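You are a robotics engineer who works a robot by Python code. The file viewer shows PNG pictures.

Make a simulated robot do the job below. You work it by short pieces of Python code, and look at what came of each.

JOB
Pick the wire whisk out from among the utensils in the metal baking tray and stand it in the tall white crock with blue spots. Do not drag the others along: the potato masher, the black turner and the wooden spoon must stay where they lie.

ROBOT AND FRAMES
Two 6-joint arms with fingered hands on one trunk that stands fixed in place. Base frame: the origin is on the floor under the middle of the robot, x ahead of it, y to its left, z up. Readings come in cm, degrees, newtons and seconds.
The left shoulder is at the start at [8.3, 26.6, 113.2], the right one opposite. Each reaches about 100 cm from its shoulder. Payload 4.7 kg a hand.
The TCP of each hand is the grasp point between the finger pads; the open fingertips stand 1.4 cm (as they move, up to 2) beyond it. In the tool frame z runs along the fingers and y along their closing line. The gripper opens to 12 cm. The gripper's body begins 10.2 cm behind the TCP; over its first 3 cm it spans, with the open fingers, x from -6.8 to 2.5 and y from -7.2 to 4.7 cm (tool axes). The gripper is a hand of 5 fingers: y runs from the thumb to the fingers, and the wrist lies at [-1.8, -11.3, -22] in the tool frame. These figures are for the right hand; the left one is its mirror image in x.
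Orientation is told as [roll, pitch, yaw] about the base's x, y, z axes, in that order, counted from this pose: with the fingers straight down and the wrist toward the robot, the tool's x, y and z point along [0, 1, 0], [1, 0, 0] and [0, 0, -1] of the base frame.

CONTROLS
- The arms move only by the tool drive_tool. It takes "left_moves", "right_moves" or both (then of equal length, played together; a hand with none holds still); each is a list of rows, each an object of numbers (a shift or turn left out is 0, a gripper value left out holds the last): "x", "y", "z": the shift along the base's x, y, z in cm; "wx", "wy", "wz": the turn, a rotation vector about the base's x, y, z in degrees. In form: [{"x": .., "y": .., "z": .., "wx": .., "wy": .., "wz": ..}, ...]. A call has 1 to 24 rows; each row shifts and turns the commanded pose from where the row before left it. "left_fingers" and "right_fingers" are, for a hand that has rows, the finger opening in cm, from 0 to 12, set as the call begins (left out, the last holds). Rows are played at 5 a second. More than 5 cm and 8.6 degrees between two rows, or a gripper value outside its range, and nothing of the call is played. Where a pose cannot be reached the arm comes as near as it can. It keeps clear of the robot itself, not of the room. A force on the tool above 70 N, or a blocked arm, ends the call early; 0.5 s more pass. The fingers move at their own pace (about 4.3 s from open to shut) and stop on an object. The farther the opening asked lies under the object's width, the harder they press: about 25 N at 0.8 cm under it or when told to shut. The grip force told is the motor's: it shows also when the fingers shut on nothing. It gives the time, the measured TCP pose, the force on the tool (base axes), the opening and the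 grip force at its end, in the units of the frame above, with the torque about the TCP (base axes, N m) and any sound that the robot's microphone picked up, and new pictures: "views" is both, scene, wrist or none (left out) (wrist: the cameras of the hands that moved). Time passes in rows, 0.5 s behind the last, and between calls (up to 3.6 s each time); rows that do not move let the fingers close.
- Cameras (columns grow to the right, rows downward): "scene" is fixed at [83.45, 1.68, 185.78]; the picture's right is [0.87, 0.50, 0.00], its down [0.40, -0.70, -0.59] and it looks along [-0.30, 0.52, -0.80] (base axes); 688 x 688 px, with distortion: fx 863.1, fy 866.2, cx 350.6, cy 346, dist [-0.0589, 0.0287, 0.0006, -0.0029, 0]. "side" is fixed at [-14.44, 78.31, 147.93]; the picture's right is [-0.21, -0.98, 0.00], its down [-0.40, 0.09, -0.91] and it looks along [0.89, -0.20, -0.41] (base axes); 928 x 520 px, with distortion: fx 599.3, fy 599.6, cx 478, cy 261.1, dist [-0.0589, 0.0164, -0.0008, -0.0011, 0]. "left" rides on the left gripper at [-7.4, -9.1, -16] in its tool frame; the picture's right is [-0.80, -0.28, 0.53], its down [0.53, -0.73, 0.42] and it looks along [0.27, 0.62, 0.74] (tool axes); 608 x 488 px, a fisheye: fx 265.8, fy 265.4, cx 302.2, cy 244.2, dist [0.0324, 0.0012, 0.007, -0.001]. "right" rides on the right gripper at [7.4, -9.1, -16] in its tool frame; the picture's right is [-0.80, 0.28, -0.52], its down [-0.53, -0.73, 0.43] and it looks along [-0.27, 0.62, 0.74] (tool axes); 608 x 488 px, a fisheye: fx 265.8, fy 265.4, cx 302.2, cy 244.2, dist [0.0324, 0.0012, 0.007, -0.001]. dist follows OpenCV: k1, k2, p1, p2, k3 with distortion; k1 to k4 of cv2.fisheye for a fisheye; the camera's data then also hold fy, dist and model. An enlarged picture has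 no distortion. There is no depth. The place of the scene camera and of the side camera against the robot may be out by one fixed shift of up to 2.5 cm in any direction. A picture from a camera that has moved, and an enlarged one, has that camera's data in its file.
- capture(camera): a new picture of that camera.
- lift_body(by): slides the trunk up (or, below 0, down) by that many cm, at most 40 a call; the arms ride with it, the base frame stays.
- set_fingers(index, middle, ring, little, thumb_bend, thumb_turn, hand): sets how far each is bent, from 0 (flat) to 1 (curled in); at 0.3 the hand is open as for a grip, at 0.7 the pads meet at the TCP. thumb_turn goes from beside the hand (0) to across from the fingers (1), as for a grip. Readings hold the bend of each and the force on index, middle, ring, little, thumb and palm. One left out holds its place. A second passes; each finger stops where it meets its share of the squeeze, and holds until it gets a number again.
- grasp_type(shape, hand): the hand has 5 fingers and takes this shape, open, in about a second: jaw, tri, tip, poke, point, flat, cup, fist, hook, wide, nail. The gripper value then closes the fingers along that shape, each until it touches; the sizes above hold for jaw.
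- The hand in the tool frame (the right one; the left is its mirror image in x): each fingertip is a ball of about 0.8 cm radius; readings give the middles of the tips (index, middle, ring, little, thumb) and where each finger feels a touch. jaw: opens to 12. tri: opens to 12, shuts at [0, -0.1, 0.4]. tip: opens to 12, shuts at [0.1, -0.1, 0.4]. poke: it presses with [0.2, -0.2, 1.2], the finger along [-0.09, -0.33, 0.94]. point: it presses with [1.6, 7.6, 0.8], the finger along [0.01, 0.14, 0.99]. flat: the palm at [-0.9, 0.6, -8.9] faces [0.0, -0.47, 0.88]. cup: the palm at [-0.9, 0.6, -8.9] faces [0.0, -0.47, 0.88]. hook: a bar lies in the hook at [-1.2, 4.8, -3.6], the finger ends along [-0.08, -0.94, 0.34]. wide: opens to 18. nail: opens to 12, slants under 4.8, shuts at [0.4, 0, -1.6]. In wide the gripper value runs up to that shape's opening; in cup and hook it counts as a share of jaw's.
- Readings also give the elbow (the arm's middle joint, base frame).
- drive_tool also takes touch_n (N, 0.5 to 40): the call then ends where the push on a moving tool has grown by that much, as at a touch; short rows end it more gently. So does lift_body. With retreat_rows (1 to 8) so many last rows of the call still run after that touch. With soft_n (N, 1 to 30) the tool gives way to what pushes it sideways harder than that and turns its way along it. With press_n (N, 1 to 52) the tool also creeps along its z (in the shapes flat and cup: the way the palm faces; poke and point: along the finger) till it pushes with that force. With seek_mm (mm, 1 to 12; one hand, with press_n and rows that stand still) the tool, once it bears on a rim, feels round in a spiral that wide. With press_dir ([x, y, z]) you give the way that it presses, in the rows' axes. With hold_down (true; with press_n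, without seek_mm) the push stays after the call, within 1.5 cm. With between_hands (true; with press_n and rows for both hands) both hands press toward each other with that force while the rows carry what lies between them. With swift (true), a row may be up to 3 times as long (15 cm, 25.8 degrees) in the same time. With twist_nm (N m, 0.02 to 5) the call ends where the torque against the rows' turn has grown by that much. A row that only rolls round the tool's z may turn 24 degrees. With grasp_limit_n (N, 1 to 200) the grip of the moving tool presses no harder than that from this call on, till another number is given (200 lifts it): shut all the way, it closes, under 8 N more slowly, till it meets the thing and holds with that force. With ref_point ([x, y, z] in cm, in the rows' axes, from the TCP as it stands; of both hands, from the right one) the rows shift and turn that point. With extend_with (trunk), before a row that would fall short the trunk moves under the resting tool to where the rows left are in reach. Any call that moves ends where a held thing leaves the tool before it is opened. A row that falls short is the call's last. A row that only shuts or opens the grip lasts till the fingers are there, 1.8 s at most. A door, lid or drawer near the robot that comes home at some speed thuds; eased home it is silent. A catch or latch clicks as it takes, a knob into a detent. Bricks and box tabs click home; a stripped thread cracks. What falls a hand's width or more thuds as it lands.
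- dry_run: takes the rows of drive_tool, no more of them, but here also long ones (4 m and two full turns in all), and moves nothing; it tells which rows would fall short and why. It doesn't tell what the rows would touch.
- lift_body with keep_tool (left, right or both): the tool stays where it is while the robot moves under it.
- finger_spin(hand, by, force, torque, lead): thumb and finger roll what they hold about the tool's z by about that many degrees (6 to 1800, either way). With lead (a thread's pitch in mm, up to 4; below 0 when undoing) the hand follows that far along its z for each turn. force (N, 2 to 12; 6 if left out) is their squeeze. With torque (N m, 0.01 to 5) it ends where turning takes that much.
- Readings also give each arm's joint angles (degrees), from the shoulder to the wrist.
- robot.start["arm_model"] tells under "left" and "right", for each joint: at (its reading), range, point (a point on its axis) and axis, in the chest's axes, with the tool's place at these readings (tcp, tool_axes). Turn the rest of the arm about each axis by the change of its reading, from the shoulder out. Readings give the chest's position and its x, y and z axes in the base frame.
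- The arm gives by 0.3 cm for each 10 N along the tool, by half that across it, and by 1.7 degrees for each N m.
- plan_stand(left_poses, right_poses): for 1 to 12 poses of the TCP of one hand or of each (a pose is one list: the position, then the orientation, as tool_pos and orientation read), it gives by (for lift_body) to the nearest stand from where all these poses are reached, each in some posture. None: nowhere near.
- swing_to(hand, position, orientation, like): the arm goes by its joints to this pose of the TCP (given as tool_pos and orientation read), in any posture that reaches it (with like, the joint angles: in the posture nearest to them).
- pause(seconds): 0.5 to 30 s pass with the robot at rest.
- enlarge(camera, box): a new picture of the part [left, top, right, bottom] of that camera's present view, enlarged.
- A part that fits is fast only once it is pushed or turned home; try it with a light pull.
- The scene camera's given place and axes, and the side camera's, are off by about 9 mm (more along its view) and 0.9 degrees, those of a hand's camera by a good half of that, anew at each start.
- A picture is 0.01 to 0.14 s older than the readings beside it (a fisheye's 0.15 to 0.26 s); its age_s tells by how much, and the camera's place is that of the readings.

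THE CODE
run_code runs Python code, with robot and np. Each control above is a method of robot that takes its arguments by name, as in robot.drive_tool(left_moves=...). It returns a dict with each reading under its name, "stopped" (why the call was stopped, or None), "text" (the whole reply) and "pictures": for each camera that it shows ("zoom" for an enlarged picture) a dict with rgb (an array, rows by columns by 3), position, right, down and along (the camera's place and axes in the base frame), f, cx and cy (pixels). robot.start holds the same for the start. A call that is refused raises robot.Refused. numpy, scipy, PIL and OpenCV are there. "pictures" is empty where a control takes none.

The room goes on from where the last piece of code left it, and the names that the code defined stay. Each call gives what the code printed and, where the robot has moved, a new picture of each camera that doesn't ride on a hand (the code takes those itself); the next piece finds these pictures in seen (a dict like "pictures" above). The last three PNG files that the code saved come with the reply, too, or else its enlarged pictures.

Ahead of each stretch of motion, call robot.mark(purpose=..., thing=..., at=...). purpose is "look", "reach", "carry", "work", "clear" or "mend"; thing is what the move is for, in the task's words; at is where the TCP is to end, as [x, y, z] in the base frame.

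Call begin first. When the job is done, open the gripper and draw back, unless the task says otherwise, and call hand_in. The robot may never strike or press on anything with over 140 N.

Request:
begin()

```text
The code runs in /workdir/runs/start0.
t: 0.0
left_tool_pos: [38.72, 45.6, 133.7]
left_orientation: [0.0, 0.1, -0.1]
left_wrist_force: [0.2, -0.4, 0.1]
left_wrist_torque: [0.02, -0.01, -0.01]
left_grip_width: 11.96
left_finger_force: 0.1
left_shape: jaw
left_bend: [0.3, 0.3, 0.3, 0.3, 0.3, 0.97]
left_finger forces: [0.1, 0.1, 0.1, 0.0, 0.1, 0.0]
left_fingertips: [[-0.76, 6.83, 0.41], [1.3, 6.81, 0.55], [3.34, 6.86, 0.02], [5.14, 6.68, -2.21], [-0.01, -6.94, 0.27]]
left_joint angles: [36.0, 135.5, 0.0, 106.6, 130.2, -76.8, 22.5]
left_elbow: [-1.26, 57.0, 141.56]
right_tool_pos: [70.18, 10.24, 135.05]
right_orientation: [-0.1, 0.1, 0.0]
right_wrist_force: [0.9, 0.5, 0.3]
right_wrist_torque: [-0.02, -0.03, -0.01]
right_grip_width: 11.98
right_finger_force: 0.0
right_shape: jaw
right_bend: [0.3, 0.3, 0.3, 0.3, 0.3, 0.97]
right_finger forces: [0.0, 0.1, 0.0, 0.1, 0.1, 0.0]
right_fingertips: [[0.66, 6.79, 0.38], [-1.32, 6.82, 0.51], [-3.33, 6.88, 0.01], [-5.08, 6.77, -2.17], [-0.05, -6.83, 0.31]]
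right_joint angles: [116.6, 0.4, 0.0, 41.1, 10.8, -115.6, 32.0]
right_elbow: [44.24, -7.37, 132.48]
trunk travel left (down, up): [-60.4, 33.6]
chest position: [0.43, 0.29, 112.81]
chest axes: [[1.0, -0.0002, -0.0032], [0.0002, 1.0, -0.0026], [0.0032, 0.0026, 1.0]]
at 0 s; pictures: scene, side
```

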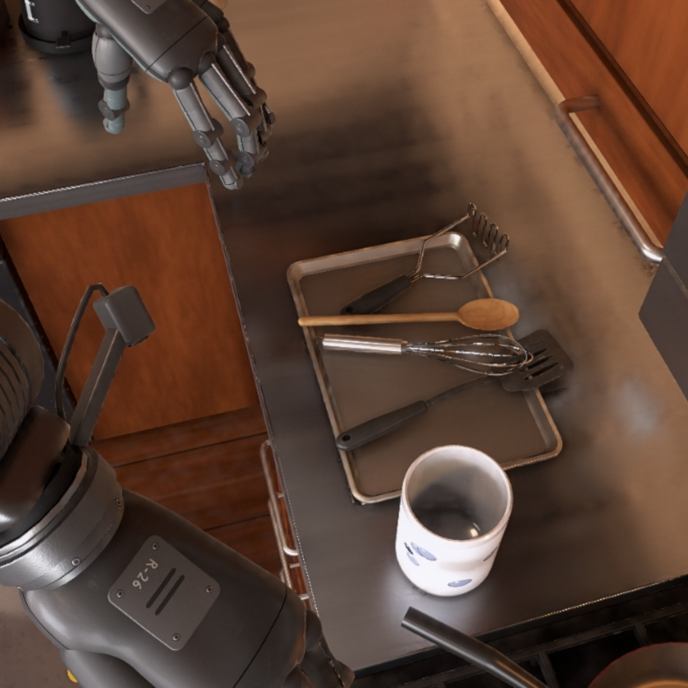

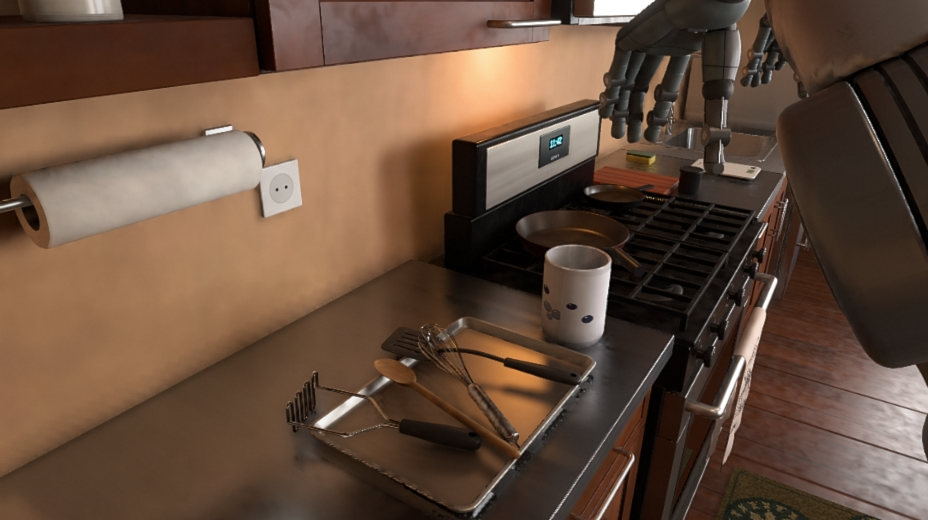

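```python
from PIL import Image
import cv2
print(robot.start.keys())
print(robot.start['arm_model'])
for k,v in robot.start['pictures'].items():
    print(k,{a:b for a,b in v.items() if a!='rgb'})
z1=robot.enlarge(camera='scene',box=[280,190,590,500])
z2=robot.enlarge(camera='side',box=[270,230,630,520])
Image.fromarray(z1['pictures']['zoom']['rgb']).save('z1.png')
Image.fromarray(z2['pictures']['zoom']['rgb']).save('z2.png')
for z in (z1,z2):
    print({a:b for a,b in z['pictures']['zoom'].items() if a!='rgb'},z['pictures']['zoom']['rgb'].shape)
```

```text
dict_keys(['stopped', 'text', 't', 'left_tool_pos', 'left_orientation', 'left_wrist_force', 'left_wrist_torque', 'left_grip_width', 'left_finger_force', 'left_shape', 'left_bend', 'left_finger forces', 'left_fingertips', 'left_joint angles', 'left_elbow', 'right_tool_pos', 'right_orientation', 'right_wrist_force', 'right_wrist_torque', 'right_grip_width', 'right_finger_force', 'right_shape', 'right_bend', 'right_finger forces', 'right_fingertips', 'right_joint angles', 'right_elbow', 'trunk travel left (down, up)', 'chest position', 'chest axes', 'pictures', 'arm_model'])
{'left': {'at': [36.02, 135.49, 0.0, 106.57, 130.18, -76.78, 22.54], 'range': [[-66.0, 170.0], [-23.0, 147.0], [0.0, 0.0], [2.0, 144.0], [-164.0, 164.0], [-115.0, 115.0], [-172.0, 172.0]], 'point': [[6.64, 18.84, 0.1], [7.95, 26.27, 0.53], [4.35, 35.57, 8.57], [-1.43, 56.7, 29.15], [7.35, 54.88, 35.39], [26.27, 46.57, 43.41], [29.61, 46.58, 39.03]], 'axis': [[0.001, -0.9546, -0.298], [0.807, -0.1752, 0.564], [0.0, 0.0, 0.0], [0.5195, 0.6648, -0.5368], [-0.8536, 0.3751, -0.3615], [-0.3054, -0.9225, -0.2361], [-0.6061, -0.0029, 0.7954]], 'slides': [False, False, False, False, False, False, False], 'tcp': [37.73, 44.87, 21.43], 'tool_axes': [[0.0006,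 1.0, 0.0041], [1.0, -0.0006, 0.0053], [0.0054, 0.0041, -1.0]]}, 'right': {'at': [116.63, 0.41, 0.0, 41.15, 10.82, -115.57, 32.03], 'range': [[-66.0, 170.0], [-23.0, 147.0], [0.0, 0.0], [2.0, 144.0], [-164.0, 164.0], [-115.0, 115.0], [-172.0, 172.0]], 'point': [[6.64, -19.42, 0.01], [8.62, -26.02, 3.08], [19.57, -20.88, 7.29], [43.66, -8.02, 19.87], [50.2, -2.85, 26.93], [57.89, 7.68, 44.86], [61.23, 7.69, 40.49]], 'axis': [[-0.0009, -0.9561, 0.2931], [0.451, -0.262, -0.8532], [0.0, 0.0, 0.0], [0.2567, -0.8775, 0.4051], [0.3469, 0.4749, 0.8088], [0.4215, -0.8493, 0.3179], [0.606, 0.0031, -0.7954]], 'slides': [False, False, False, False, False, False, False], 'tcp': [69.35, 9.55, 22.9], 'tool_axes': [[0.0004, 1.0, 0.0042], [1.0, -0.0004, 0.0053], [0.0053, 0.0042, -1.0]]}}
scene {'position': array([ 83.45,   1.68, 185.78]), 'right': array([0.8679, 0.4968, 0.    ]), 'down': array([ 0.3995, -0.6979, -0.5945]), 'along': array([-0.2953,  0.5159, -0.8041]), 'f': 863.1, 'cx': 350.6, 'cy': 346.0, 'fy': 866.2, 'dist': array([-0.0589,  0.0287,  0.0006, -0.0029,  0.    ]), 'model': 'radial', 'age_s': 0.1}
right {'position': array([ 61.15,  17.63, 151.11]), 'right': array([ 0.2797, -0.8022,  0.5275]), 'down': array([-0.7328, -0.5333, -0.4227]), 'along': array([ 0.6205, -0.2684, -0.7369]), 'f': 265.8, 'cx': 302.2, 'cy': 244.2, 'fy': 265.4, 'dist': array([ 0.0324,  0.0012,  0.007 , -0.001 ]), 'model': 'fisheye', 'age_s': 0.21}
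left {'position': array([ 29.64,  38.13, 149.77]), 'right': array([-0.2802, -0.8041, -0.5243]), 'down': array([-0.7331,  0.532 , -0.4239]), 'along': array([ 0.6197,  0.2656, -0.7385]), 'f': 265.8, 'cx': 302.2, 'cy': 244.2, 'fy': 265.4, 'dist': array([ 0.0324,  0.0012,  0.007 , -0.001 ]), 'model': 'fisheye', 'age_s': 0.214}
side {'position': array([-14.44,  78.31, 147.93]), 'right': array([-0.2142, -0.9768,  0.    ]), 'down': array([-0.3993,  0.0876, -0.9126]), 'along': array([ 0.8914, -0.1955, -0.4088]), 'f': 599.3, 'cx': 478.0, 'cy': 261.1, 'fy': 599.6, 'dist': array([-0.0589,  0.0164, -0.0008, -0.0011,  0.    ]), 'model': 'radial', 'age_s': 0.124}
{'position': array([ 83.45,   1.68, 185.78]), 'right': array([0.8679, 0.4968, 0.    ]), 'down': array([ 0.3995, -0.6979, -0.5945]), 'along': array([-0.2953,  0.5159, -0.8041]), 'f': 1901.2, 'cx': 155.6, 'cy': 346.4, 'age_s': 0.1} (688, 688, 3)
{'position': array([-14.44,  78.31, 147.93]), 'right': array([-0.2142, -0.9768,  0.    ]), 'down': array([-0.3993,  0.0876, -0.9126]), 'along': array([ 0.8914, -0.1955, -0.4088]), 'f': 1054.7, 'cx': 514.0, 'cy': 54.8, 'age_s': 0.124} (518, 928, 3)
at 0 s; pictures: z1.png, z2.png
```

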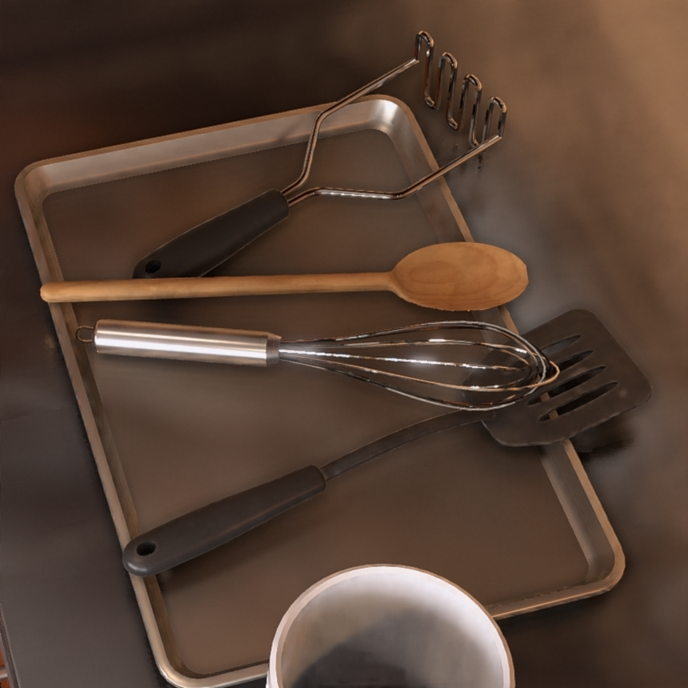

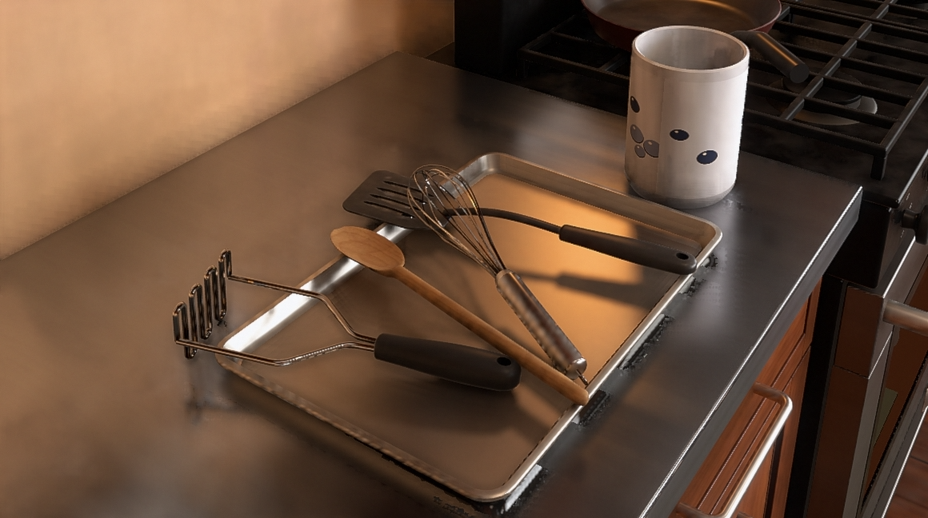

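```python
Z={}
def zoom(name,cam,box):
    p=robot.enlarge(camera=cam,box=box)['pictures']['zoom']
    Z[name]=p
    Image.fromarray(p['rgb']).save(name+'.png')
    return p
Z['z1']=z1['pictures']['zoom'];Z['z2']=z2['pictures']['zoom']
zoom('a1','scene',[290,270,430,410])
zoom('a2','scene',[420,280,580,440])
zoom('a3','side',[370,310,570,470])
for k in ('a1','a2','a3'): print(Z[k]['rgb'].shape)
```

```text
(688, 688, 3)
(688, 688, 3)
(518, 928, 3)
at 0 s; pictures: a1.png, a2.png, a3.png
```

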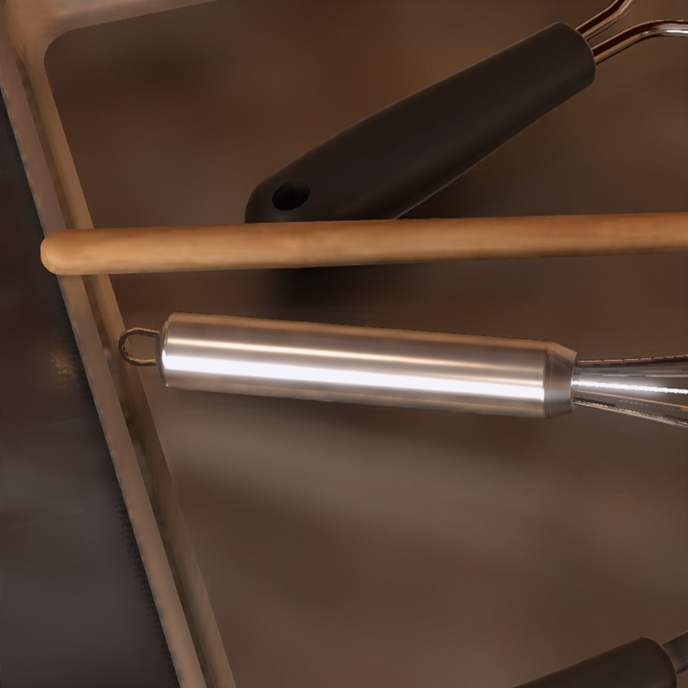

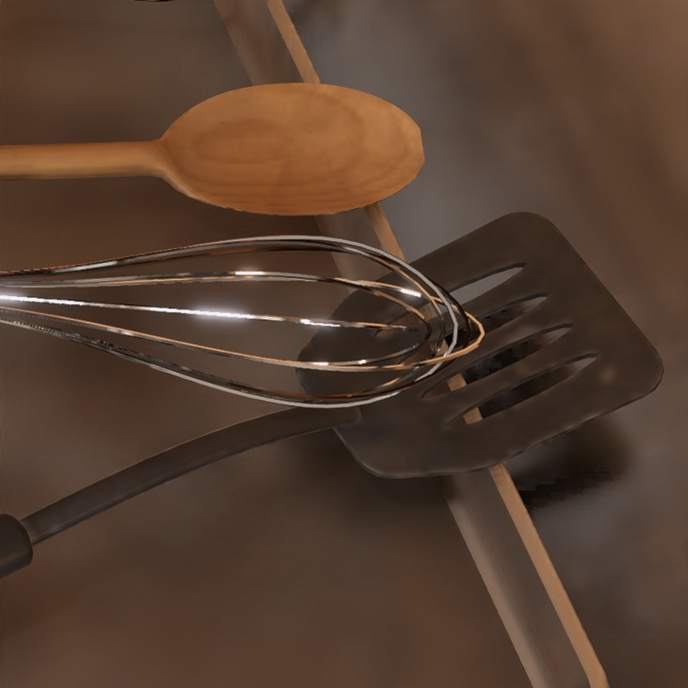

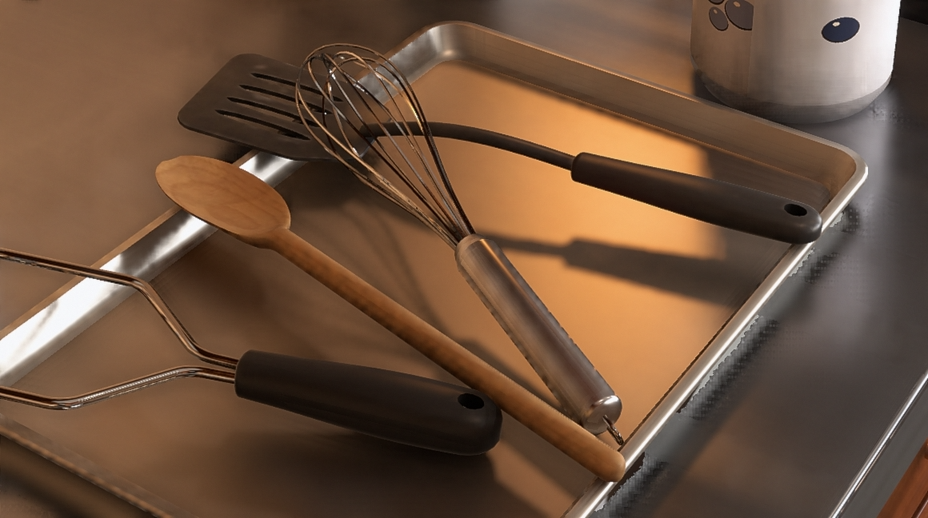

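```python
def ray(p,uv):
    u,v=uv
    if 'dist' in p and p.get('dist') is not None:
        K=np.array([[p['f'],0,p['cx']],[0,p.get('fy',p['f']),p['cy']],[0,0,1.]])
        pt=np.array([[[u,v]]],float)
        if p['model']=='fisheye':
            n=cv2.fisheye.undistortPoints(pt,K,np.array(p['dist'],float))[0,0]
        else:
            n=cv2.undistortPoints(pt,K,np.array(p['dist'],float))[0,0]
    else:
        n=np.array([(u-p['cx'])/p['f'],(v-p['cy'])/p['f']])
    d=n[0]*np.array(p['right'])+n[1]*np.array(p['down'])+np.array(p['along'])
    return np.array(p['position'],float),d/np.linalg.norm(d)
def proj(p,X):
    X=np.atleast_2d(np.array(X,float))-p['position']
    c=np.stack([X@p['right'],X@p['down'],X@p['along']],1)
    if 'dist' in p and p.get('dist') is not None:
        K=np.array([[p['f'],0,p['cx']],[0,p.get('fy',p['f']),p['cy']],[0,0,1.]])
        if p['model']=='fisheye':
            return cv2.fisheye.projectPoints(c[None],np.zeros(3),np.zeros(3),K,np.array(p['dist'],float))[0][0]
        return cv2.projectPoints(c,np.zeros(3),np.zeros(3),K,np.array(p['dist'],float))[0][:,0]
    return np.stack([p['cx']+p['f']*c[:,0]/c[:,2],p['cy']+p['f']*c[:,1]/c[:,2]],1)
def tri(*obs):
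    A=np.zeros((3,3));b=np.zeros(3);R=[]
    for p,uv in obs:
        o,d=ray(p,uv);M=np.eye(3)-np.outer(d,d);A+=M;b+=M@o;R.append((o,M))
    X=np.linalg.solve(A,b)
    return X,[np.round(M@(X-o),2) for o,M in R]
def onz(p,uv,z):
    o,d=ray(p,uv);return o+d*(z-o[2])/d[2]
np.set_printoptions(precision=2,suppress=True)
pts={
'whisk butt':(('a1',(162,350)),('a3',(603,415))),
'whisk neck':(('a1',(575,381)),('a3',(468,243))),
'whisk tip':(('a2',(484,334)),('a3',(318,50))),
'loop':(('a1',(120,347)),('a3',(622,443))),
'spoon butt':(('a1',(42,252)),('a3',(620,473))),
'spoon tip':(('a2',(424,145)),('a3',(160,163))),
'masher hole':(('a1',(291,195)),('a3',(471,401))),
'turner hole':(('z1',(146,549)),('a3',(795,209))),
'turner neck':(('z1',(322,476)),('a3',(575,166))),
'masher neck':(('a1',(583,50)),('a3',(238,372))),
}
for k,(a,b) in pts.items():
    print(k,*tri((Z[a[0]],a[1]),(Z[b[0]],b[1])))
zoom('c1','scene',[370,430,540,610])
zoom('c2','side',[500,230,660,360])
```

```text
whisk butt [46.08 59.97 93.52] [array([0.12, 0.2 , 0.07]), array([-0.12, -0.2 , -0.07])]
whisk neck [56.77 63.5  95.16] [array([0.1 , 0.17, 0.09]), array([-0.1 , -0.17, -0.09])]
whisk tip [71.97 68.4  97.36] [array([0.03, 0.06, 0.04]), array([-0.03, -0.06, -0.04])]
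loop [44.82 59.61 93.13] [array([0.06, 0.1 , 0.03]), array([-0.06, -0.1 , -0.03])]
spoon butt [41.82 60.57 94.39] [array([0.07, 0.12, 0.04]), array([-0.07, -0.12, -0.04])]
spoon tip [67.16 76.79 94.54] [array([0.13, 0.27, 0.19]), array([-0.13, -0.27, -0.19])]
masher hole [46.85 65.51 94.68] [array([0.07, 0.12, 0.05]), array([-0.07, -0.12, -0.05])]
turner hole [56.56 47.79 94.89] [array([0.06, 0.09, 0.03]), array([-0.06, -0.09, -0.03])]
turner neck [62.74 56.99 94.62] [array([0.03, 0.05, 0.02]), array([-0.03, -0.05, -0.02])]
masher neck [51.24 74.63 94.2 ] [array([0.08, 0.15, 0.09]), array([-0.08, -0.15, -0.09])]
at 0 s; pictures: c1.png, c2.png
```

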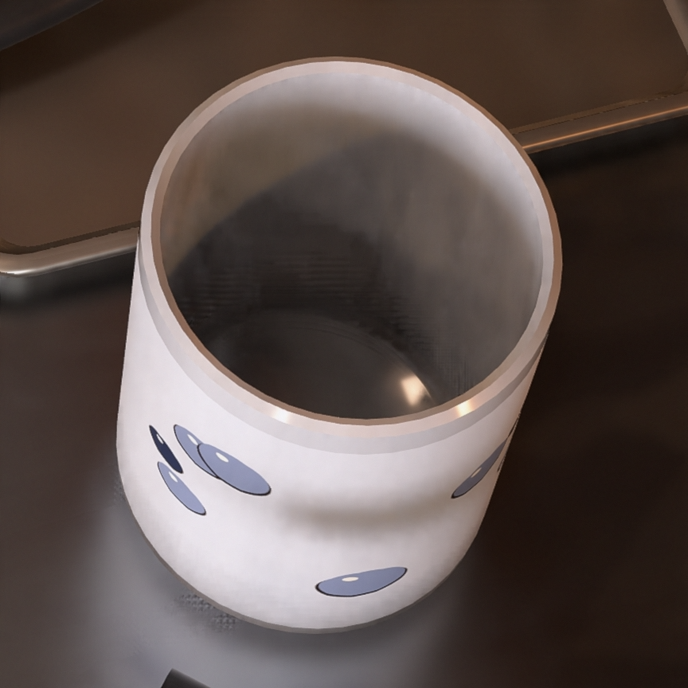

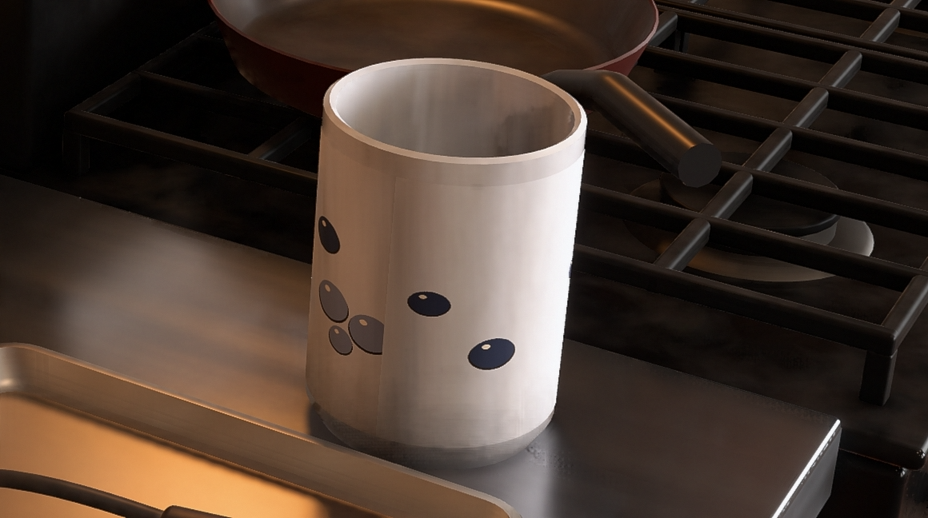

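```python
from scipy.optimize import least_squares
from scipy.spatial.transform import Rotation as Rot
r1=[(340,57),(562,250),(365,425),(140,235),(200,100),(512,135),(500,378),(200,352)]
r2=[(323,104),(586,118),(440,58),(470,164)]
def f(x):
    res=[]
    for p,l in ((Z['c1'],r1),(Z['c2'],r2)):
        for uv in l:
            X=onz(p,uv,x[2]);res.append(np.hypot(*(X[:2]-x[:2]))-x[3])
    return res
s=least_squares(f,[75,40,108,6]);print('rim',s.x,np.round(s.fun,2))
print(onz(Z['c1'],(310,633),91.5),onz(Z['c2'],(440,469),91.5))
S=robot.start['pictures']
print('counter corner',tri((Z['c2'],(838,421)),(S['scene'],(333,674))))
for n,a,b in [('tray far-right',(622,575),(490,153)),('tray near-left',(17,175),(490,500)),('tray near-right',(172,682),(721,232)),('tray far-left',(395,97),(217,356))]:
    print(n,tri((Z['z1'],a),(Z['z2'],b)))
def Rtool(o):
    return Rot.from_euler('xyz',o,degrees=True).as_matrix()@np.array([[0,1,0],[1,0,0],[0,0,-1.]]).T
def tips(r,h='left'):
    return np.array(r[h+'_tool_pos'])+np.array(r[h+'_fingertips'])@Rtool(r[h+'_orientation']).T
def draw(p,X,name,col=(0,255,0),rad=None):
    im=p['rgb'].copy()
    for x,uv in zip(np.atleast_2d(X),proj(p,X)):
        r=3 if rad is None else int(rad*p['f']/((x-p['position'])@p['along']))
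        cv2.circle(im,(int(round(uv[0])),int(round(uv[1]))),r,col,1)
    Image.fromarray(im).save(name)
zoom('h1','scene',[80,20,290,230]);zoom('h2','side',[580,40,800,190])
draw(Z['h1'],tips(robot.start),'h1.png',rad=.8);draw(Z['h2'],np.vstack([tips(robot.start),tips(robot.start,'right')]),'h2.png',rad=.8)
Image.fromarray(np.hstack([S['left']['rgb'],S['right']['rgb']])).save('w.png')
```

```text
rim [ 72.94  41.79 106.92   5.53] [-0.14  0.11 -0.08  0.06  0.01 -0.03 -0.04 -0.16 -0.02  0.09  0.09  0.12]
[75.52 37.26 91.5 ] [68.78 42.85 91.5 ]
counter corner (array([68.79, 23.65, 91.43]), [array([-0.02, -0.03, -0.  ]), array([0.02, 0.03, 0.  ])])
tray far-right (array([79.88, 60.09, 93.64]), [array([0.05, 0.09, 0.05]), array([-0.05, -0.09, -0.05])])
tray near-left (array([35.09, 68.71, 93.58]), [array([0.18, 0.29, 0.11]), array([-0.18, -0.29, -0.11])])
tray near-right (array([61.4 , 42.11, 93.38]), [array([0.05, 0.07, 0.02]), array([-0.05, -0.07, -0.02])])
tray far-left (array([53.25, 86.7 , 93.76]), [array([0.03, 0.07, 0.05]), array([-0.03, -0.07, -0.05])])
at 0 s; pictures: h1.png, h2.png, w.png
```

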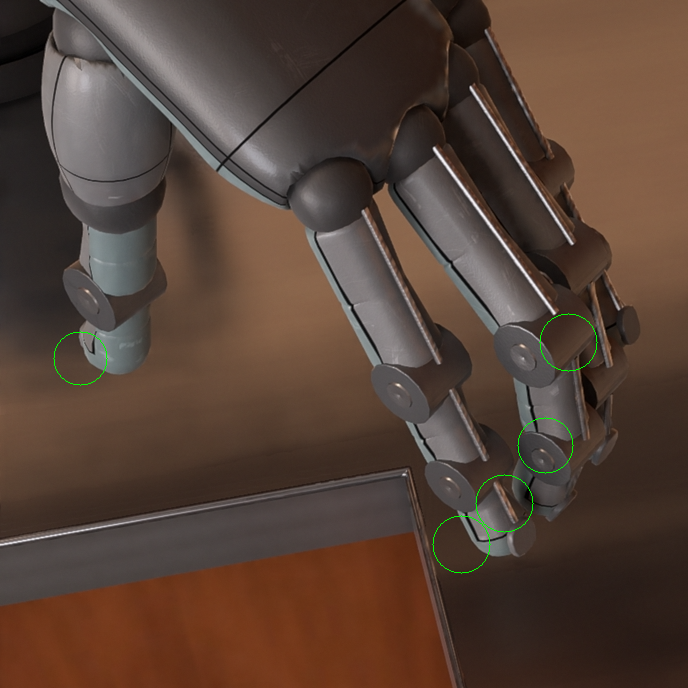

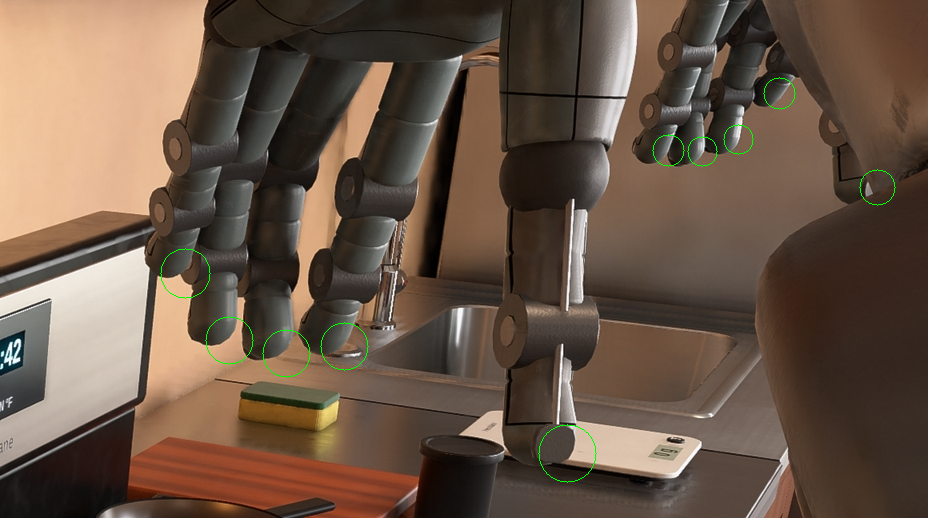

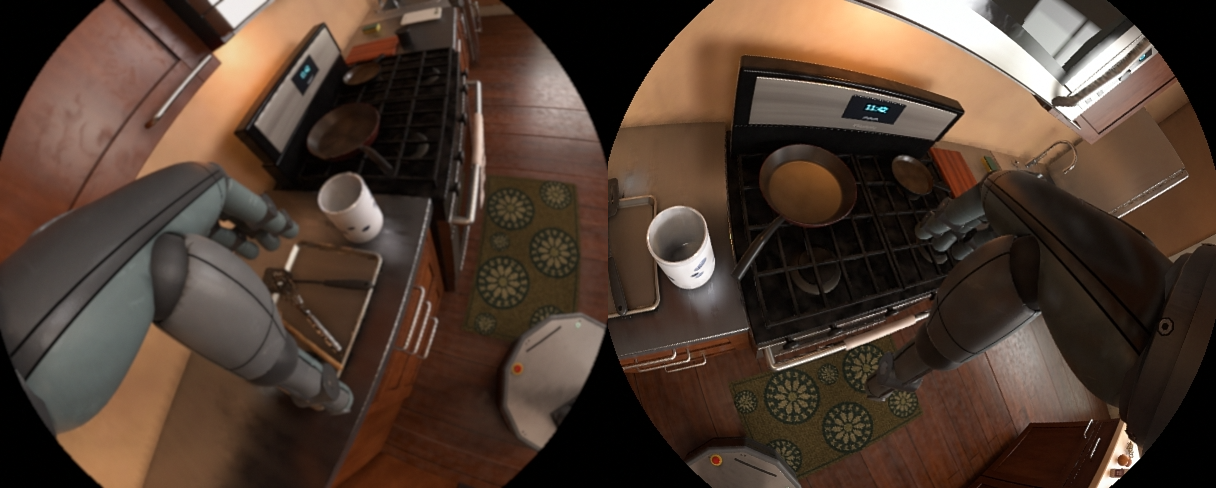

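```python
T0=tips(robot.start)
for n,i,a,b in [('thumb',4,(120,345),(530,437)),('index',0,(500,528),(325,332)),('middle',1,(543,490),(266,337))]:
    X,e=tri((Z['h1'],a),(Z['h2'],b));print(n,X,X-T0[i],e)
zoom('w1','scene',[440,305,545,410]);zoom('w2','side',[400,315,500,395])
p=zoom('w3','left',[240,160,440,380]);print(p['rgb'].shape)
```

```text
thumb [ 32.62  46.31 133.72] [0.84 0.71 0.28] [array([-0.05, -0.07, -0.01]), array([0.05, 0.07, 0.01])]
index [ 46.33  45.34 133.67] [0.79 0.52 0.39] [array([-0.1 , -0.16, -0.06]), array([0.1 , 0.16, 0.06])]
middle [ 46.44  47.33 133.56] [0.91 0.44 0.42] [array([-0.07, -0.11, -0.05]), array([0.07, 0.11, 0.05])]
(608, 608, 3)
at 0 s; pictures: w1.png, w2.png, w3.png
```

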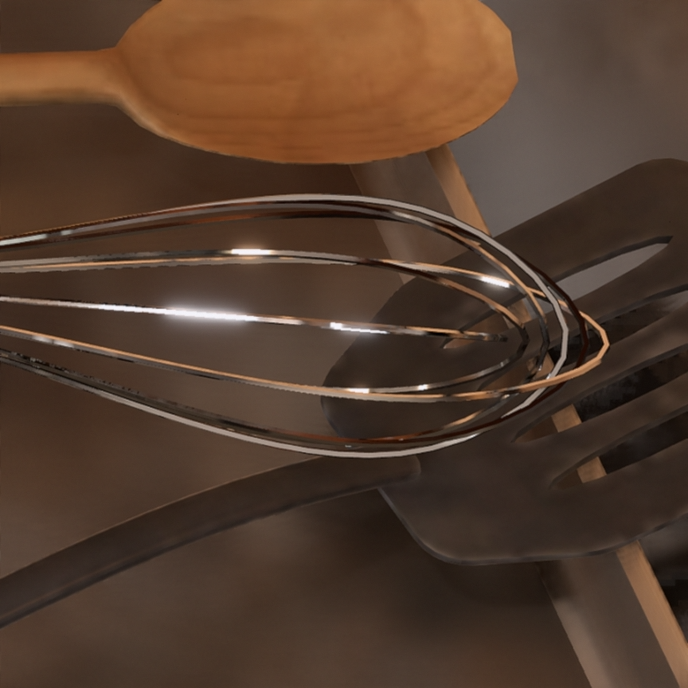

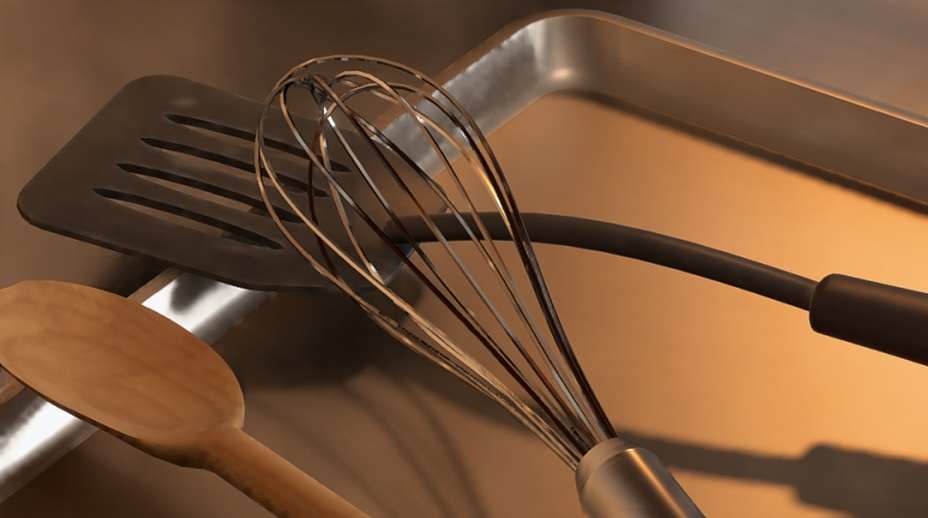

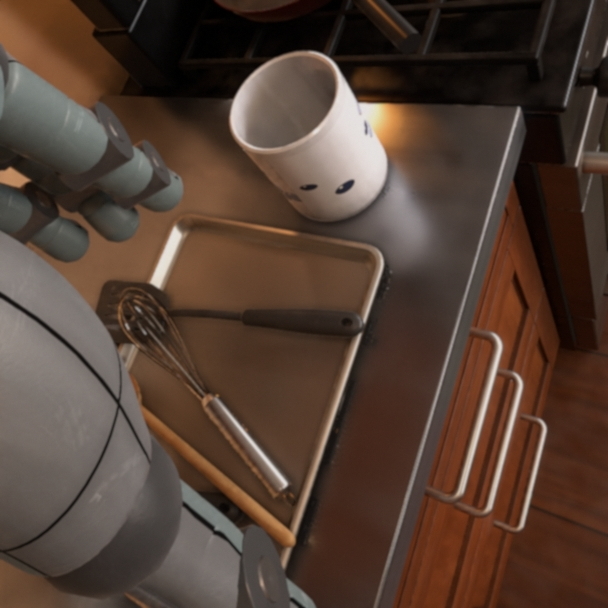

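```python
AM=robot.start['arm_model']['left']
at=np.array(AM['at']);PT=np.array(AM['point']);AX=np.array(AM['axis']);RG=np.array(AM['range'])
CP=np.array(robot.start['chest position']);CA=np.array(robot.start['chest axes']).T
def fk(q,lift=0):
    R=np.eye(3);t=np.zeros(3);P=[]
    for i in range(7):
        P.append(R@PT[i]+t)
        if i==2: continue
        Ri=Rot.from_rotvec(AX[i]/np.linalg.norm(AX[i])*np.radians(q[i]-at[i])).as_matrix()
        t=R@(PT[i]-Ri@PT[i])+t;R=R@Ri
    c=CP+[0,0,lift]
    return CA@(R@np.array(AM['tcp'])+t)+c,CA@R@np.array(AM['tool_axes']).T,np.array(P)@CA.T+c
print(fk(at)[:2])
idx=[0,1,3,4,5,6]
def ik(p,R,q0,lift=0):
    def f(x):
        q=np.zeros(7);q[idx]=x;a,b,_=fk(q,lift)
        return np.r_[a-p,Rot.from_matrix(b@R.T).as_rotvec()*30]
    x0=np.clip(np.array(q0)[idx],RG[idx,0]+.01,RG[idx,1]-.01)
    s=least_squares(f,x0,bounds=(RG[idx,0],RG[idx,1]));q=np.zeros(7);q[idx]=s.x
    return q,np.linalg.norm(s.fun)
off=np.array([.85,.55,.35])
B=np.array([46.08,59.97,93.52])-off;TIP=np.array([71.97,68.4,97.36])-off
a=(TIP-B)/np.linalg.norm(TIP-B);print(a)
CR=np.array([72.94,41.79,106.92])-off
G=B+16.3*a
def frame(x,zhint):
    x=x/np.linalg.norm(x);z=np.array(zhint,float);z=z-x*(x@z);z/=np.linalg.norm(z);return np.stack([x,np.cross(z,x),z],1)
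def interp(p0,R0,p1,R1,n):
    rv=Rot.from_matrix(R1@R0.T).as_rotvec()
    return [(p0+(p1-p0)*k/n,Rot.from_rotvec(rv*k/n).as_matrix()@R0) for k in range(1,n+1)]
def follow(path,q,lift=0,every=3):
    for i,(p,R) in enumerate(path):
        q,e=ik(p,R,q,lift)
        if i%every==every-1 or i==len(path)-1:
            P=fk(q,lift)[2];print(i,p.round(1),q.round(0),round(e,2),'elb',P[3].round(0),'wr',P[5].round(0))
    return q
p0=np.array(robot.start['left_tool_pos']);R0=Rtool(robot.start['left_orientation'])
for sgn in (1,-1):
  for lift in (0,15):
    print('sign',sgn,'lift',lift)
    Rg=frame(sgn*a,[0,0,-1])
    h=np.array([np.cos(np.radians(18)),np.sin(np.radians(18)),0]);lam=np.radians(15)
    Rp=frame(sgn*(np.sin(lam)*h+[0,0,np.cos(lam)]),h)
    path=interp(p0+[0,0,lift],R0,G+[0,0,8],Rg,12)+interp(G+[0,0,8],Rg,G,Rg,3)+interp(G,Rg,G+[0,0,12],Rg,3)+interp(G+[0,0,12],Rg,CR+[0,0,21],Rp,12)+interp(CR+[0,0,21],Rp,CR+[0,0,3],Rp,6)
    follow(path,at,lift)
```

```text
(array([ 38.24,  45.21, 134.  ]), array([[ 0.,  1.,  0.],
       [ 1., -0.,  0.],
       [ 0.,  0., -1.]]))
[0.94 0.31 0.14]
sign 1 lift 0
2 [ 44.2  50.3 126.1] [ 42. 110.   0. 105. 116. -85.  10.] 0.45 elb [ 10.  66. 130.] wr [ 34.  55. 148.]
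5 [ 49.6  55.  118.6] [ 22. 110.   0.  97. 125. -72. -24.] 0.12 elb [ 10.  66. 129.] wr [ 40.  62. 140.]
8 [ 55.1  59.7 111. ] [ 37.  85.   0.  83. 109. -94. -43.] 0.0 elb [ 21.  68. 115.] wr [ 48.  69. 133.]
11 [ 60.6  64.4 103.4] [  47.   71.    0.   60.   95. -109.  -74.] 0.0 elb [ 29.  64. 110.] wr [ 56.  75. 126.]
14 [60.6 64.4 95.4] [  38.   69.    0.   63.   96. -102.  -78.] 0.0 elb [ 27.  64. 105.] wr [ 56.  75. 118.]
17 [ 60.6  64.4 107.4] [  53.   71.    0.   58.   94. -113.  -73.] 0.0 elb [ 31.  63. 112.] wr [ 56.  75. 130.]
20 [ 63.5  58.6 112.5] [ 48.  75.   0.  78.  98. -96. -67.] 0.0 elb [ 28.  65. 112.] wr [ 53.  67. 133.]
23 [ 66.3  52.8 117.5] [ 48.  76.   0.  92.  93. -82. -62.] 0.0 elb [ 27.  65. 112.] wr [ 50.  60. 135.]
26 [ 69.2  47.  122.5] [ 51.  72.   0. 103.  80. -74. -59.] 0.0 elb [ 30.  64. 111.] wr [ 49.  52. 136.]
29 [ 72.1  41.2 127.6] [ 55.  63.   0. 110.  63. -71. -59.] 0.0 elb [ 35.  60. 109.] wr [ 49.  46. 135.]
32 [ 72.1  41.2 118.6] [ 42.  62.   0. 116.  58. -63. -58.] 0.0 elb [ 32.  61. 103.] wr [ 49.  46. 126.]
35 [ 72.1  41.2 109.6] [ 32.  57.   0. 118.  52. -57. -60.] 0.0 elb [28. 61. 96.] wr [ 49.  46. 117.]
sign 1 lift 15
2 [ 44.2  50.3 137.4] [ 37. 110.   0. 108. 114. -82.  11.] 1.99 elb [ 10.  66. 144.] wr [ 35.  54. 161.]
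5 [ 49.6  55.  126.1] [ 12. 110.   0. 101. 125. -63. -26.] 1.64 elb [ 10.  67. 143.] wr [ 42.  62. 148.]
8 [ 55.1  59.7 114.8] [ 21.  84.   0.  89. 109. -80. -49.] 0.0 elb [ 17.  68. 126.] wr [ 48.  69. 137.]
11 [ 60.6  64.4 103.4] [ 33.  66.   0.  63.  94. -97. -82.] 0.0 elb [ 26.  64. 117.] wr [ 56.  75. 126.]
14 [60.6 64.4 95.4] [ 29.  61.   0.  60.  91. -93. -88.] 0.0 elb [ 26.  62. 113.] wr [ 56.  75. 118.]
17 [ 60.6  64.4 107.4] [  36.   68.    0.   63.   96. -100.  -79.] 0.0 elb [ 27.  64. 119.] wr [ 56.  75. 130.]
20 [ 63.5  58.6 112.5] [ 29.  72.   0.  85.  98. -81. -72.] 0.0 elb [ 23.  66. 120.] wr [ 53.  67. 133.]
23 [ 66.3  52.8 117.5] [ 28.  74.   0. 100.  90. -66. -66.] 0.0 elb [ 22.  66. 120.] wr [ 50.  60. 135.]
26 [ 69.2  47.  122.5] [ 30.  69.   0. 111.  73. -59. -59.] 0.0 elb [ 24.  65. 118.] wr [ 49.  52. 136.]
29 [ 72.1  41.2 127.6] [ 35.  59.   0. 118.  54. -59. -59.] 0.0 elb [ 29.  61. 114.] wr [ 49.  46. 135.]
32 [ 72.1  41.2 118.6] [ 26.  53.   0. 118.  48. -52. -63.] 0.0 elb [ 26.  59. 107.] wr [ 49.  46. 126.]
35 [ 72.1  41.2 109.6] [ 18.  45.   0. 115.  46. -46. -72.] 0.0 elb [ 22.  56. 101.] wr [ 49.  46. 117.]
sign -1 lift 0
2 [ 44.2  50.3 126.1] [ 28. 130.   0. 114. 107. -76.  56.] 0.0 elb [  3.  60. 140.] wr [ 32.  47. 148.]
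5 [ 49.6  55.  118.6] [  5. 138.   0. 114.  98. -65.  86.] 0.0 elb [  8.  55. 145.] wr [ 40.  47. 140.]
8 [ 55.1  59.7 111. ] [-17. 147.   0. 107.  98. -57. 112.] 1.83 elb [ 18.  51. 147.] wr [ 47.  50. 132.]
11 [ 60.6  64.4 103.4] [-32. 147.   0.  97. 105. -53. 128.] 7.56 elb [ 23.  52. 143.] wr [ 51.  56. 126.]
14 [60.6 64.4 95.4] [-40. 147.   0. 100. 100. -45. 136.] 8.62 elb [ 26.  52. 141.] wr [ 50.  57. 119.]
17 [ 60.6  64.4 107.4] [-29. 147.   0.  95. 107. -58. 125.] 7.37 elb [ 22.  51. 144.] wr [ 51.  56. 130.]
20 [ 63.5  58.6 112.5] [-19. 147.   0. 106.  94. -53. 146.] 8.39 elb [ 18.  51. 146.] wr [ 48.  51. 132.]
23 [ 66.3  52.8 117.5] [-12. 147.   0. 115.  77. -51. 169.] 10.68 elb [ 16.  50. 147.] wr [ 44.  46. 132.]
26 [ 69.2  47.  122.5] [ -6. 147.   0. 115.  72. -47. 172.] 14.78 elb [ 13.  50. 148.] wr [ 43.  45. 136.]
29 [ 72.1  41.2 127.6] [  0. 147.   0. 114.  69. -44. 172.] 20.72 elb [ 10.  50. 149.] wr [ 41.  44. 140.]
32 [ 72.1  41.2 118.6] [ -6. 147.   0. 115.  71. -41. 172.] 22.63 elb [ 13.  50. 148.] wr [ 43.  45. 136.]
35 [ 72.1  41.2 109.6] [-13. 147.   0. 115.  72. -37. 172.] 25.31 elb [ 16.  50. 147.] wr [ 45.  47. 132.]
sign -1 lift 15
2 [ 44.2  50.3 137.4] [ 34. 118.   0. 120.  99. -85.  62.] 0.0 elb [  6.  64. 149.] wr [ 32.  47. 159.]
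5 [ 49.6  55.  126.1] [ -0. 134.   0. 121.  87. -63.  97.] 0.0 elb [ 10.  57. 157.] wr [ 40.  47. 148.]
8 [ 55.1  59.7 114.8] [-30. 147.   0. 113.  85. -47. 129.] 2.56 elb [ 22.  51. 159.] wr [ 47.  51. 137.]
11 [ 60.6  64.4 103.4] [-47. 147.   0. 101.  93. -37. 144.] 10.26 elb [ 28.  53. 154.] wr [ 48.  58. 129.]
14 [60.6 64.4 95.4] [-56. 147.   0. 102.  83. -28. 155.] 12.92 elb [ 30.  54. 151.] wr [ 46.  60. 123.]
17 [ 60.6  64.4 107.4] [-43. 147.   0. 101.  97. -41. 140.] 9.24 elb [ 27.  53. 155.] wr [ 49.  58. 132.]
20 [ 63.5  58.6 112.5] [-35. 147.   0. 111.  77. -41. 167.] 9.78 elb [ 24.  52. 158.] wr [ 47.  52. 134.]
23 [ 66.3  52.8 117.5] [-26. 147.   0. 114.  74. -41. 172.] 12.68 elb [ 21.  51. 160.] wr [ 46.  49. 139.]
26 [ 69.2  47.  122.5] [-18. 147.   0. 115.  73. -40. 172.] 18.03 elb [ 18.  51. 162.] wr [ 45.  47. 144.]
29 [ 72.1  41.2 127.6] [-10. 147.   0. 115.  72. -38. 172.] 24.35 elb [ 15.  50. 163.] wr [ 44.  46. 149.]
32 [ 72.1  41.2 118.6] [-18. 147.   0. 114.  73. -33. 172.] 27.41 elb [ 18.  51. 162.] wr [ 46.  48. 144.]
35 [ 72.1  41.2 109.6] [-27. 147.   0. 111.  75. -26. 172.] 30.85 elb [ 21.  51. 160.] wr [ 47.  50. 139.]
at 0 s; pictures: none, as the robot has not moved
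```

```python
print('inner corner',onz(S['scene'],(207,165),91.4)-off, 'wing edge',onz(S['scene'],(0,200),91.4)-off,'appliance',onz(S['scene'],(55,55),91.4)-off)
Rg=frame(a,[0,0,-1])
for lift in (0,10,18):
  for psi in (-50,-35,-20,-5,10,25):
    h=np.array([np.cos(np.radians(psi)),np.sin(np.radians(psi)),0]);lam=np.radians(15)
    Rp=frame((np.sin(lam)*h+[0,0,np.cos(lam)]),h)
    q=np.array([53,71,0,58,94,-113,-73.])
    for p,R in interp(G+[0,0,8],Rg,CR+[0,0,21],Rp,8)+interp(CR+[0,0,21],Rp,CR+[0,0,2],Rp,3):
        q,e=ik(p,R,q,lift)
    P=fk(q,lift)[2];print(lift,psi,q.round(0),round(e,2),'elb',P[3].round(0),'fore',P[4].round(0),'wr',P[5].round(0))
# cabinet
print(tri((S['side'],(558,22)),(S['left'],(212,55))), tri((S['side'],(492,24)),(S['left'],(150,125))))
Image.fromarray(S['left']['rgb']).resize((1216,976)).save('l.png')
```

```text
inner corner [ 9.84 81.62 91.05] wing edge [-13.83  59.05  91.05] appliance [-31.96  92.25  91.05]
0 -50 [  53.   53.    0.   55.  124. -105. -146.] 0.0 elb [ 39.  56. 103.] fore [ 48.  60. 106.] wr [ 67.  64. 116.]
0 -35 [  42.   57.    0.   75.  125.  -83. -136.] 0.0 elb [ 33.  59. 100.] fore [ 43.  62. 104.] wr [ 62.  62. 116.]
0 -20 [  34.   61.    0.   90.  117.  -63. -124.] 0.0 elb [ 28.  62. 100.] fore [ 38.  63. 104.] wr [ 56.  59. 116.]
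0 -5 [  30.   63.    0.  104.   98.  -48. -102.] 0.0 elb [26. 63. 99.] fore [ 35.  62. 104.] wr [ 52.  54. 116.]
0 10 [ 29.  60.   0. 114.  66. -49. -72.] 0.0 elb [26. 62. 97.] fore [ 35.  59. 103.] wr [ 50.  49. 116.]
0 25 [ 33.  52.   0. 121.  40. -64. -54.] 0.0 elb [30. 58. 94.] fore [ 38.  54. 101.] wr [ 48.  43. 116.]
10 -50 [  46.   49.    0.   53.  121. -105. -155.] 0.0 elb [ 37.  55. 108.] fore [ 47.  59. 109.] wr [ 67.  64. 116.]
10 -35 [  35.   53.    0.   73.  123.  -82. -145.] 0.0 elb [ 31.  58. 105.] fore [ 41.  61. 107.] wr [ 62.  62. 116.]
10 -20 [  27.   56.    0.   89.  116.  -61. -133.] 0.0 elb [ 26.  60. 104.] fore [ 36.  62. 107.] wr [ 56.  59. 116.]
10 -5 [  22.   56.    0.  102.   97.  -46. -112.] 0.0 elb [ 23.  61. 103.] fore [ 34.  61. 106.] wr [ 52.  54. 116.]
10 10 [ 20.  53.   0. 113.  63. -44. -81.] 0.0 elb [ 23.  60. 100.] fore [ 33.  58. 104.] wr [ 50.  49. 116.]
10 25 [ 22.  44.   0. 120.  34. -56. -61.] 0.0 elb [25. 55. 96.] fore [ 34.  52. 102.] wr [ 48.  43. 116.]
18 -50 [  43.   45.    0.   47.  117. -106. -165.] 0.0 elb [ 37.  53. 113.] fore [ 46.  58. 112.] wr [ 67.  64. 116.]
18 -35 [  31.   48.    0.   69.  120.  -83. -153.] 0.0 elb [ 30.  56. 110.] fore [ 40.  60. 110.] wr [ 62.  62. 116.]
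18 -20 [  23.   50.    0.   85.  115.  -62. -142.] 0.0 elb [ 25.  58. 108.] fore [ 35.  60. 109.] wr [ 56.  59. 116.]
18 -5 [  17.   50.    0.   99.   97.  -45. -123.] 0.0 elb [ 21.  58. 106.] fore [ 32.  59. 108.] wr [ 52.  54. 116.]
18 10 [ 15.  46.   0. 109.  64. -40. -92.] 0.0 elb [ 21.  57. 103.] fore [ 31.  55. 106.] wr [ 50.  49. 116.]
18 25 [ 16.  38.   0. 116.  32. -48. -69.] 0.0 elb [22. 52. 99.] fore [ 32.  50. 103.] wr [ 48.  43. 116.]
(array([ 84.09,  43.4 , 144.  ]), [array([0.01, 0.01, 0.06]), array([-0.01, -0.01, -0.06])]) (array([ 72.85,  57.14, 144.22]), [array([0.  , 0.01, 0.05]), array([-0.  , -0.01, -0.05])])
at 0 s; pictures: l.png
```

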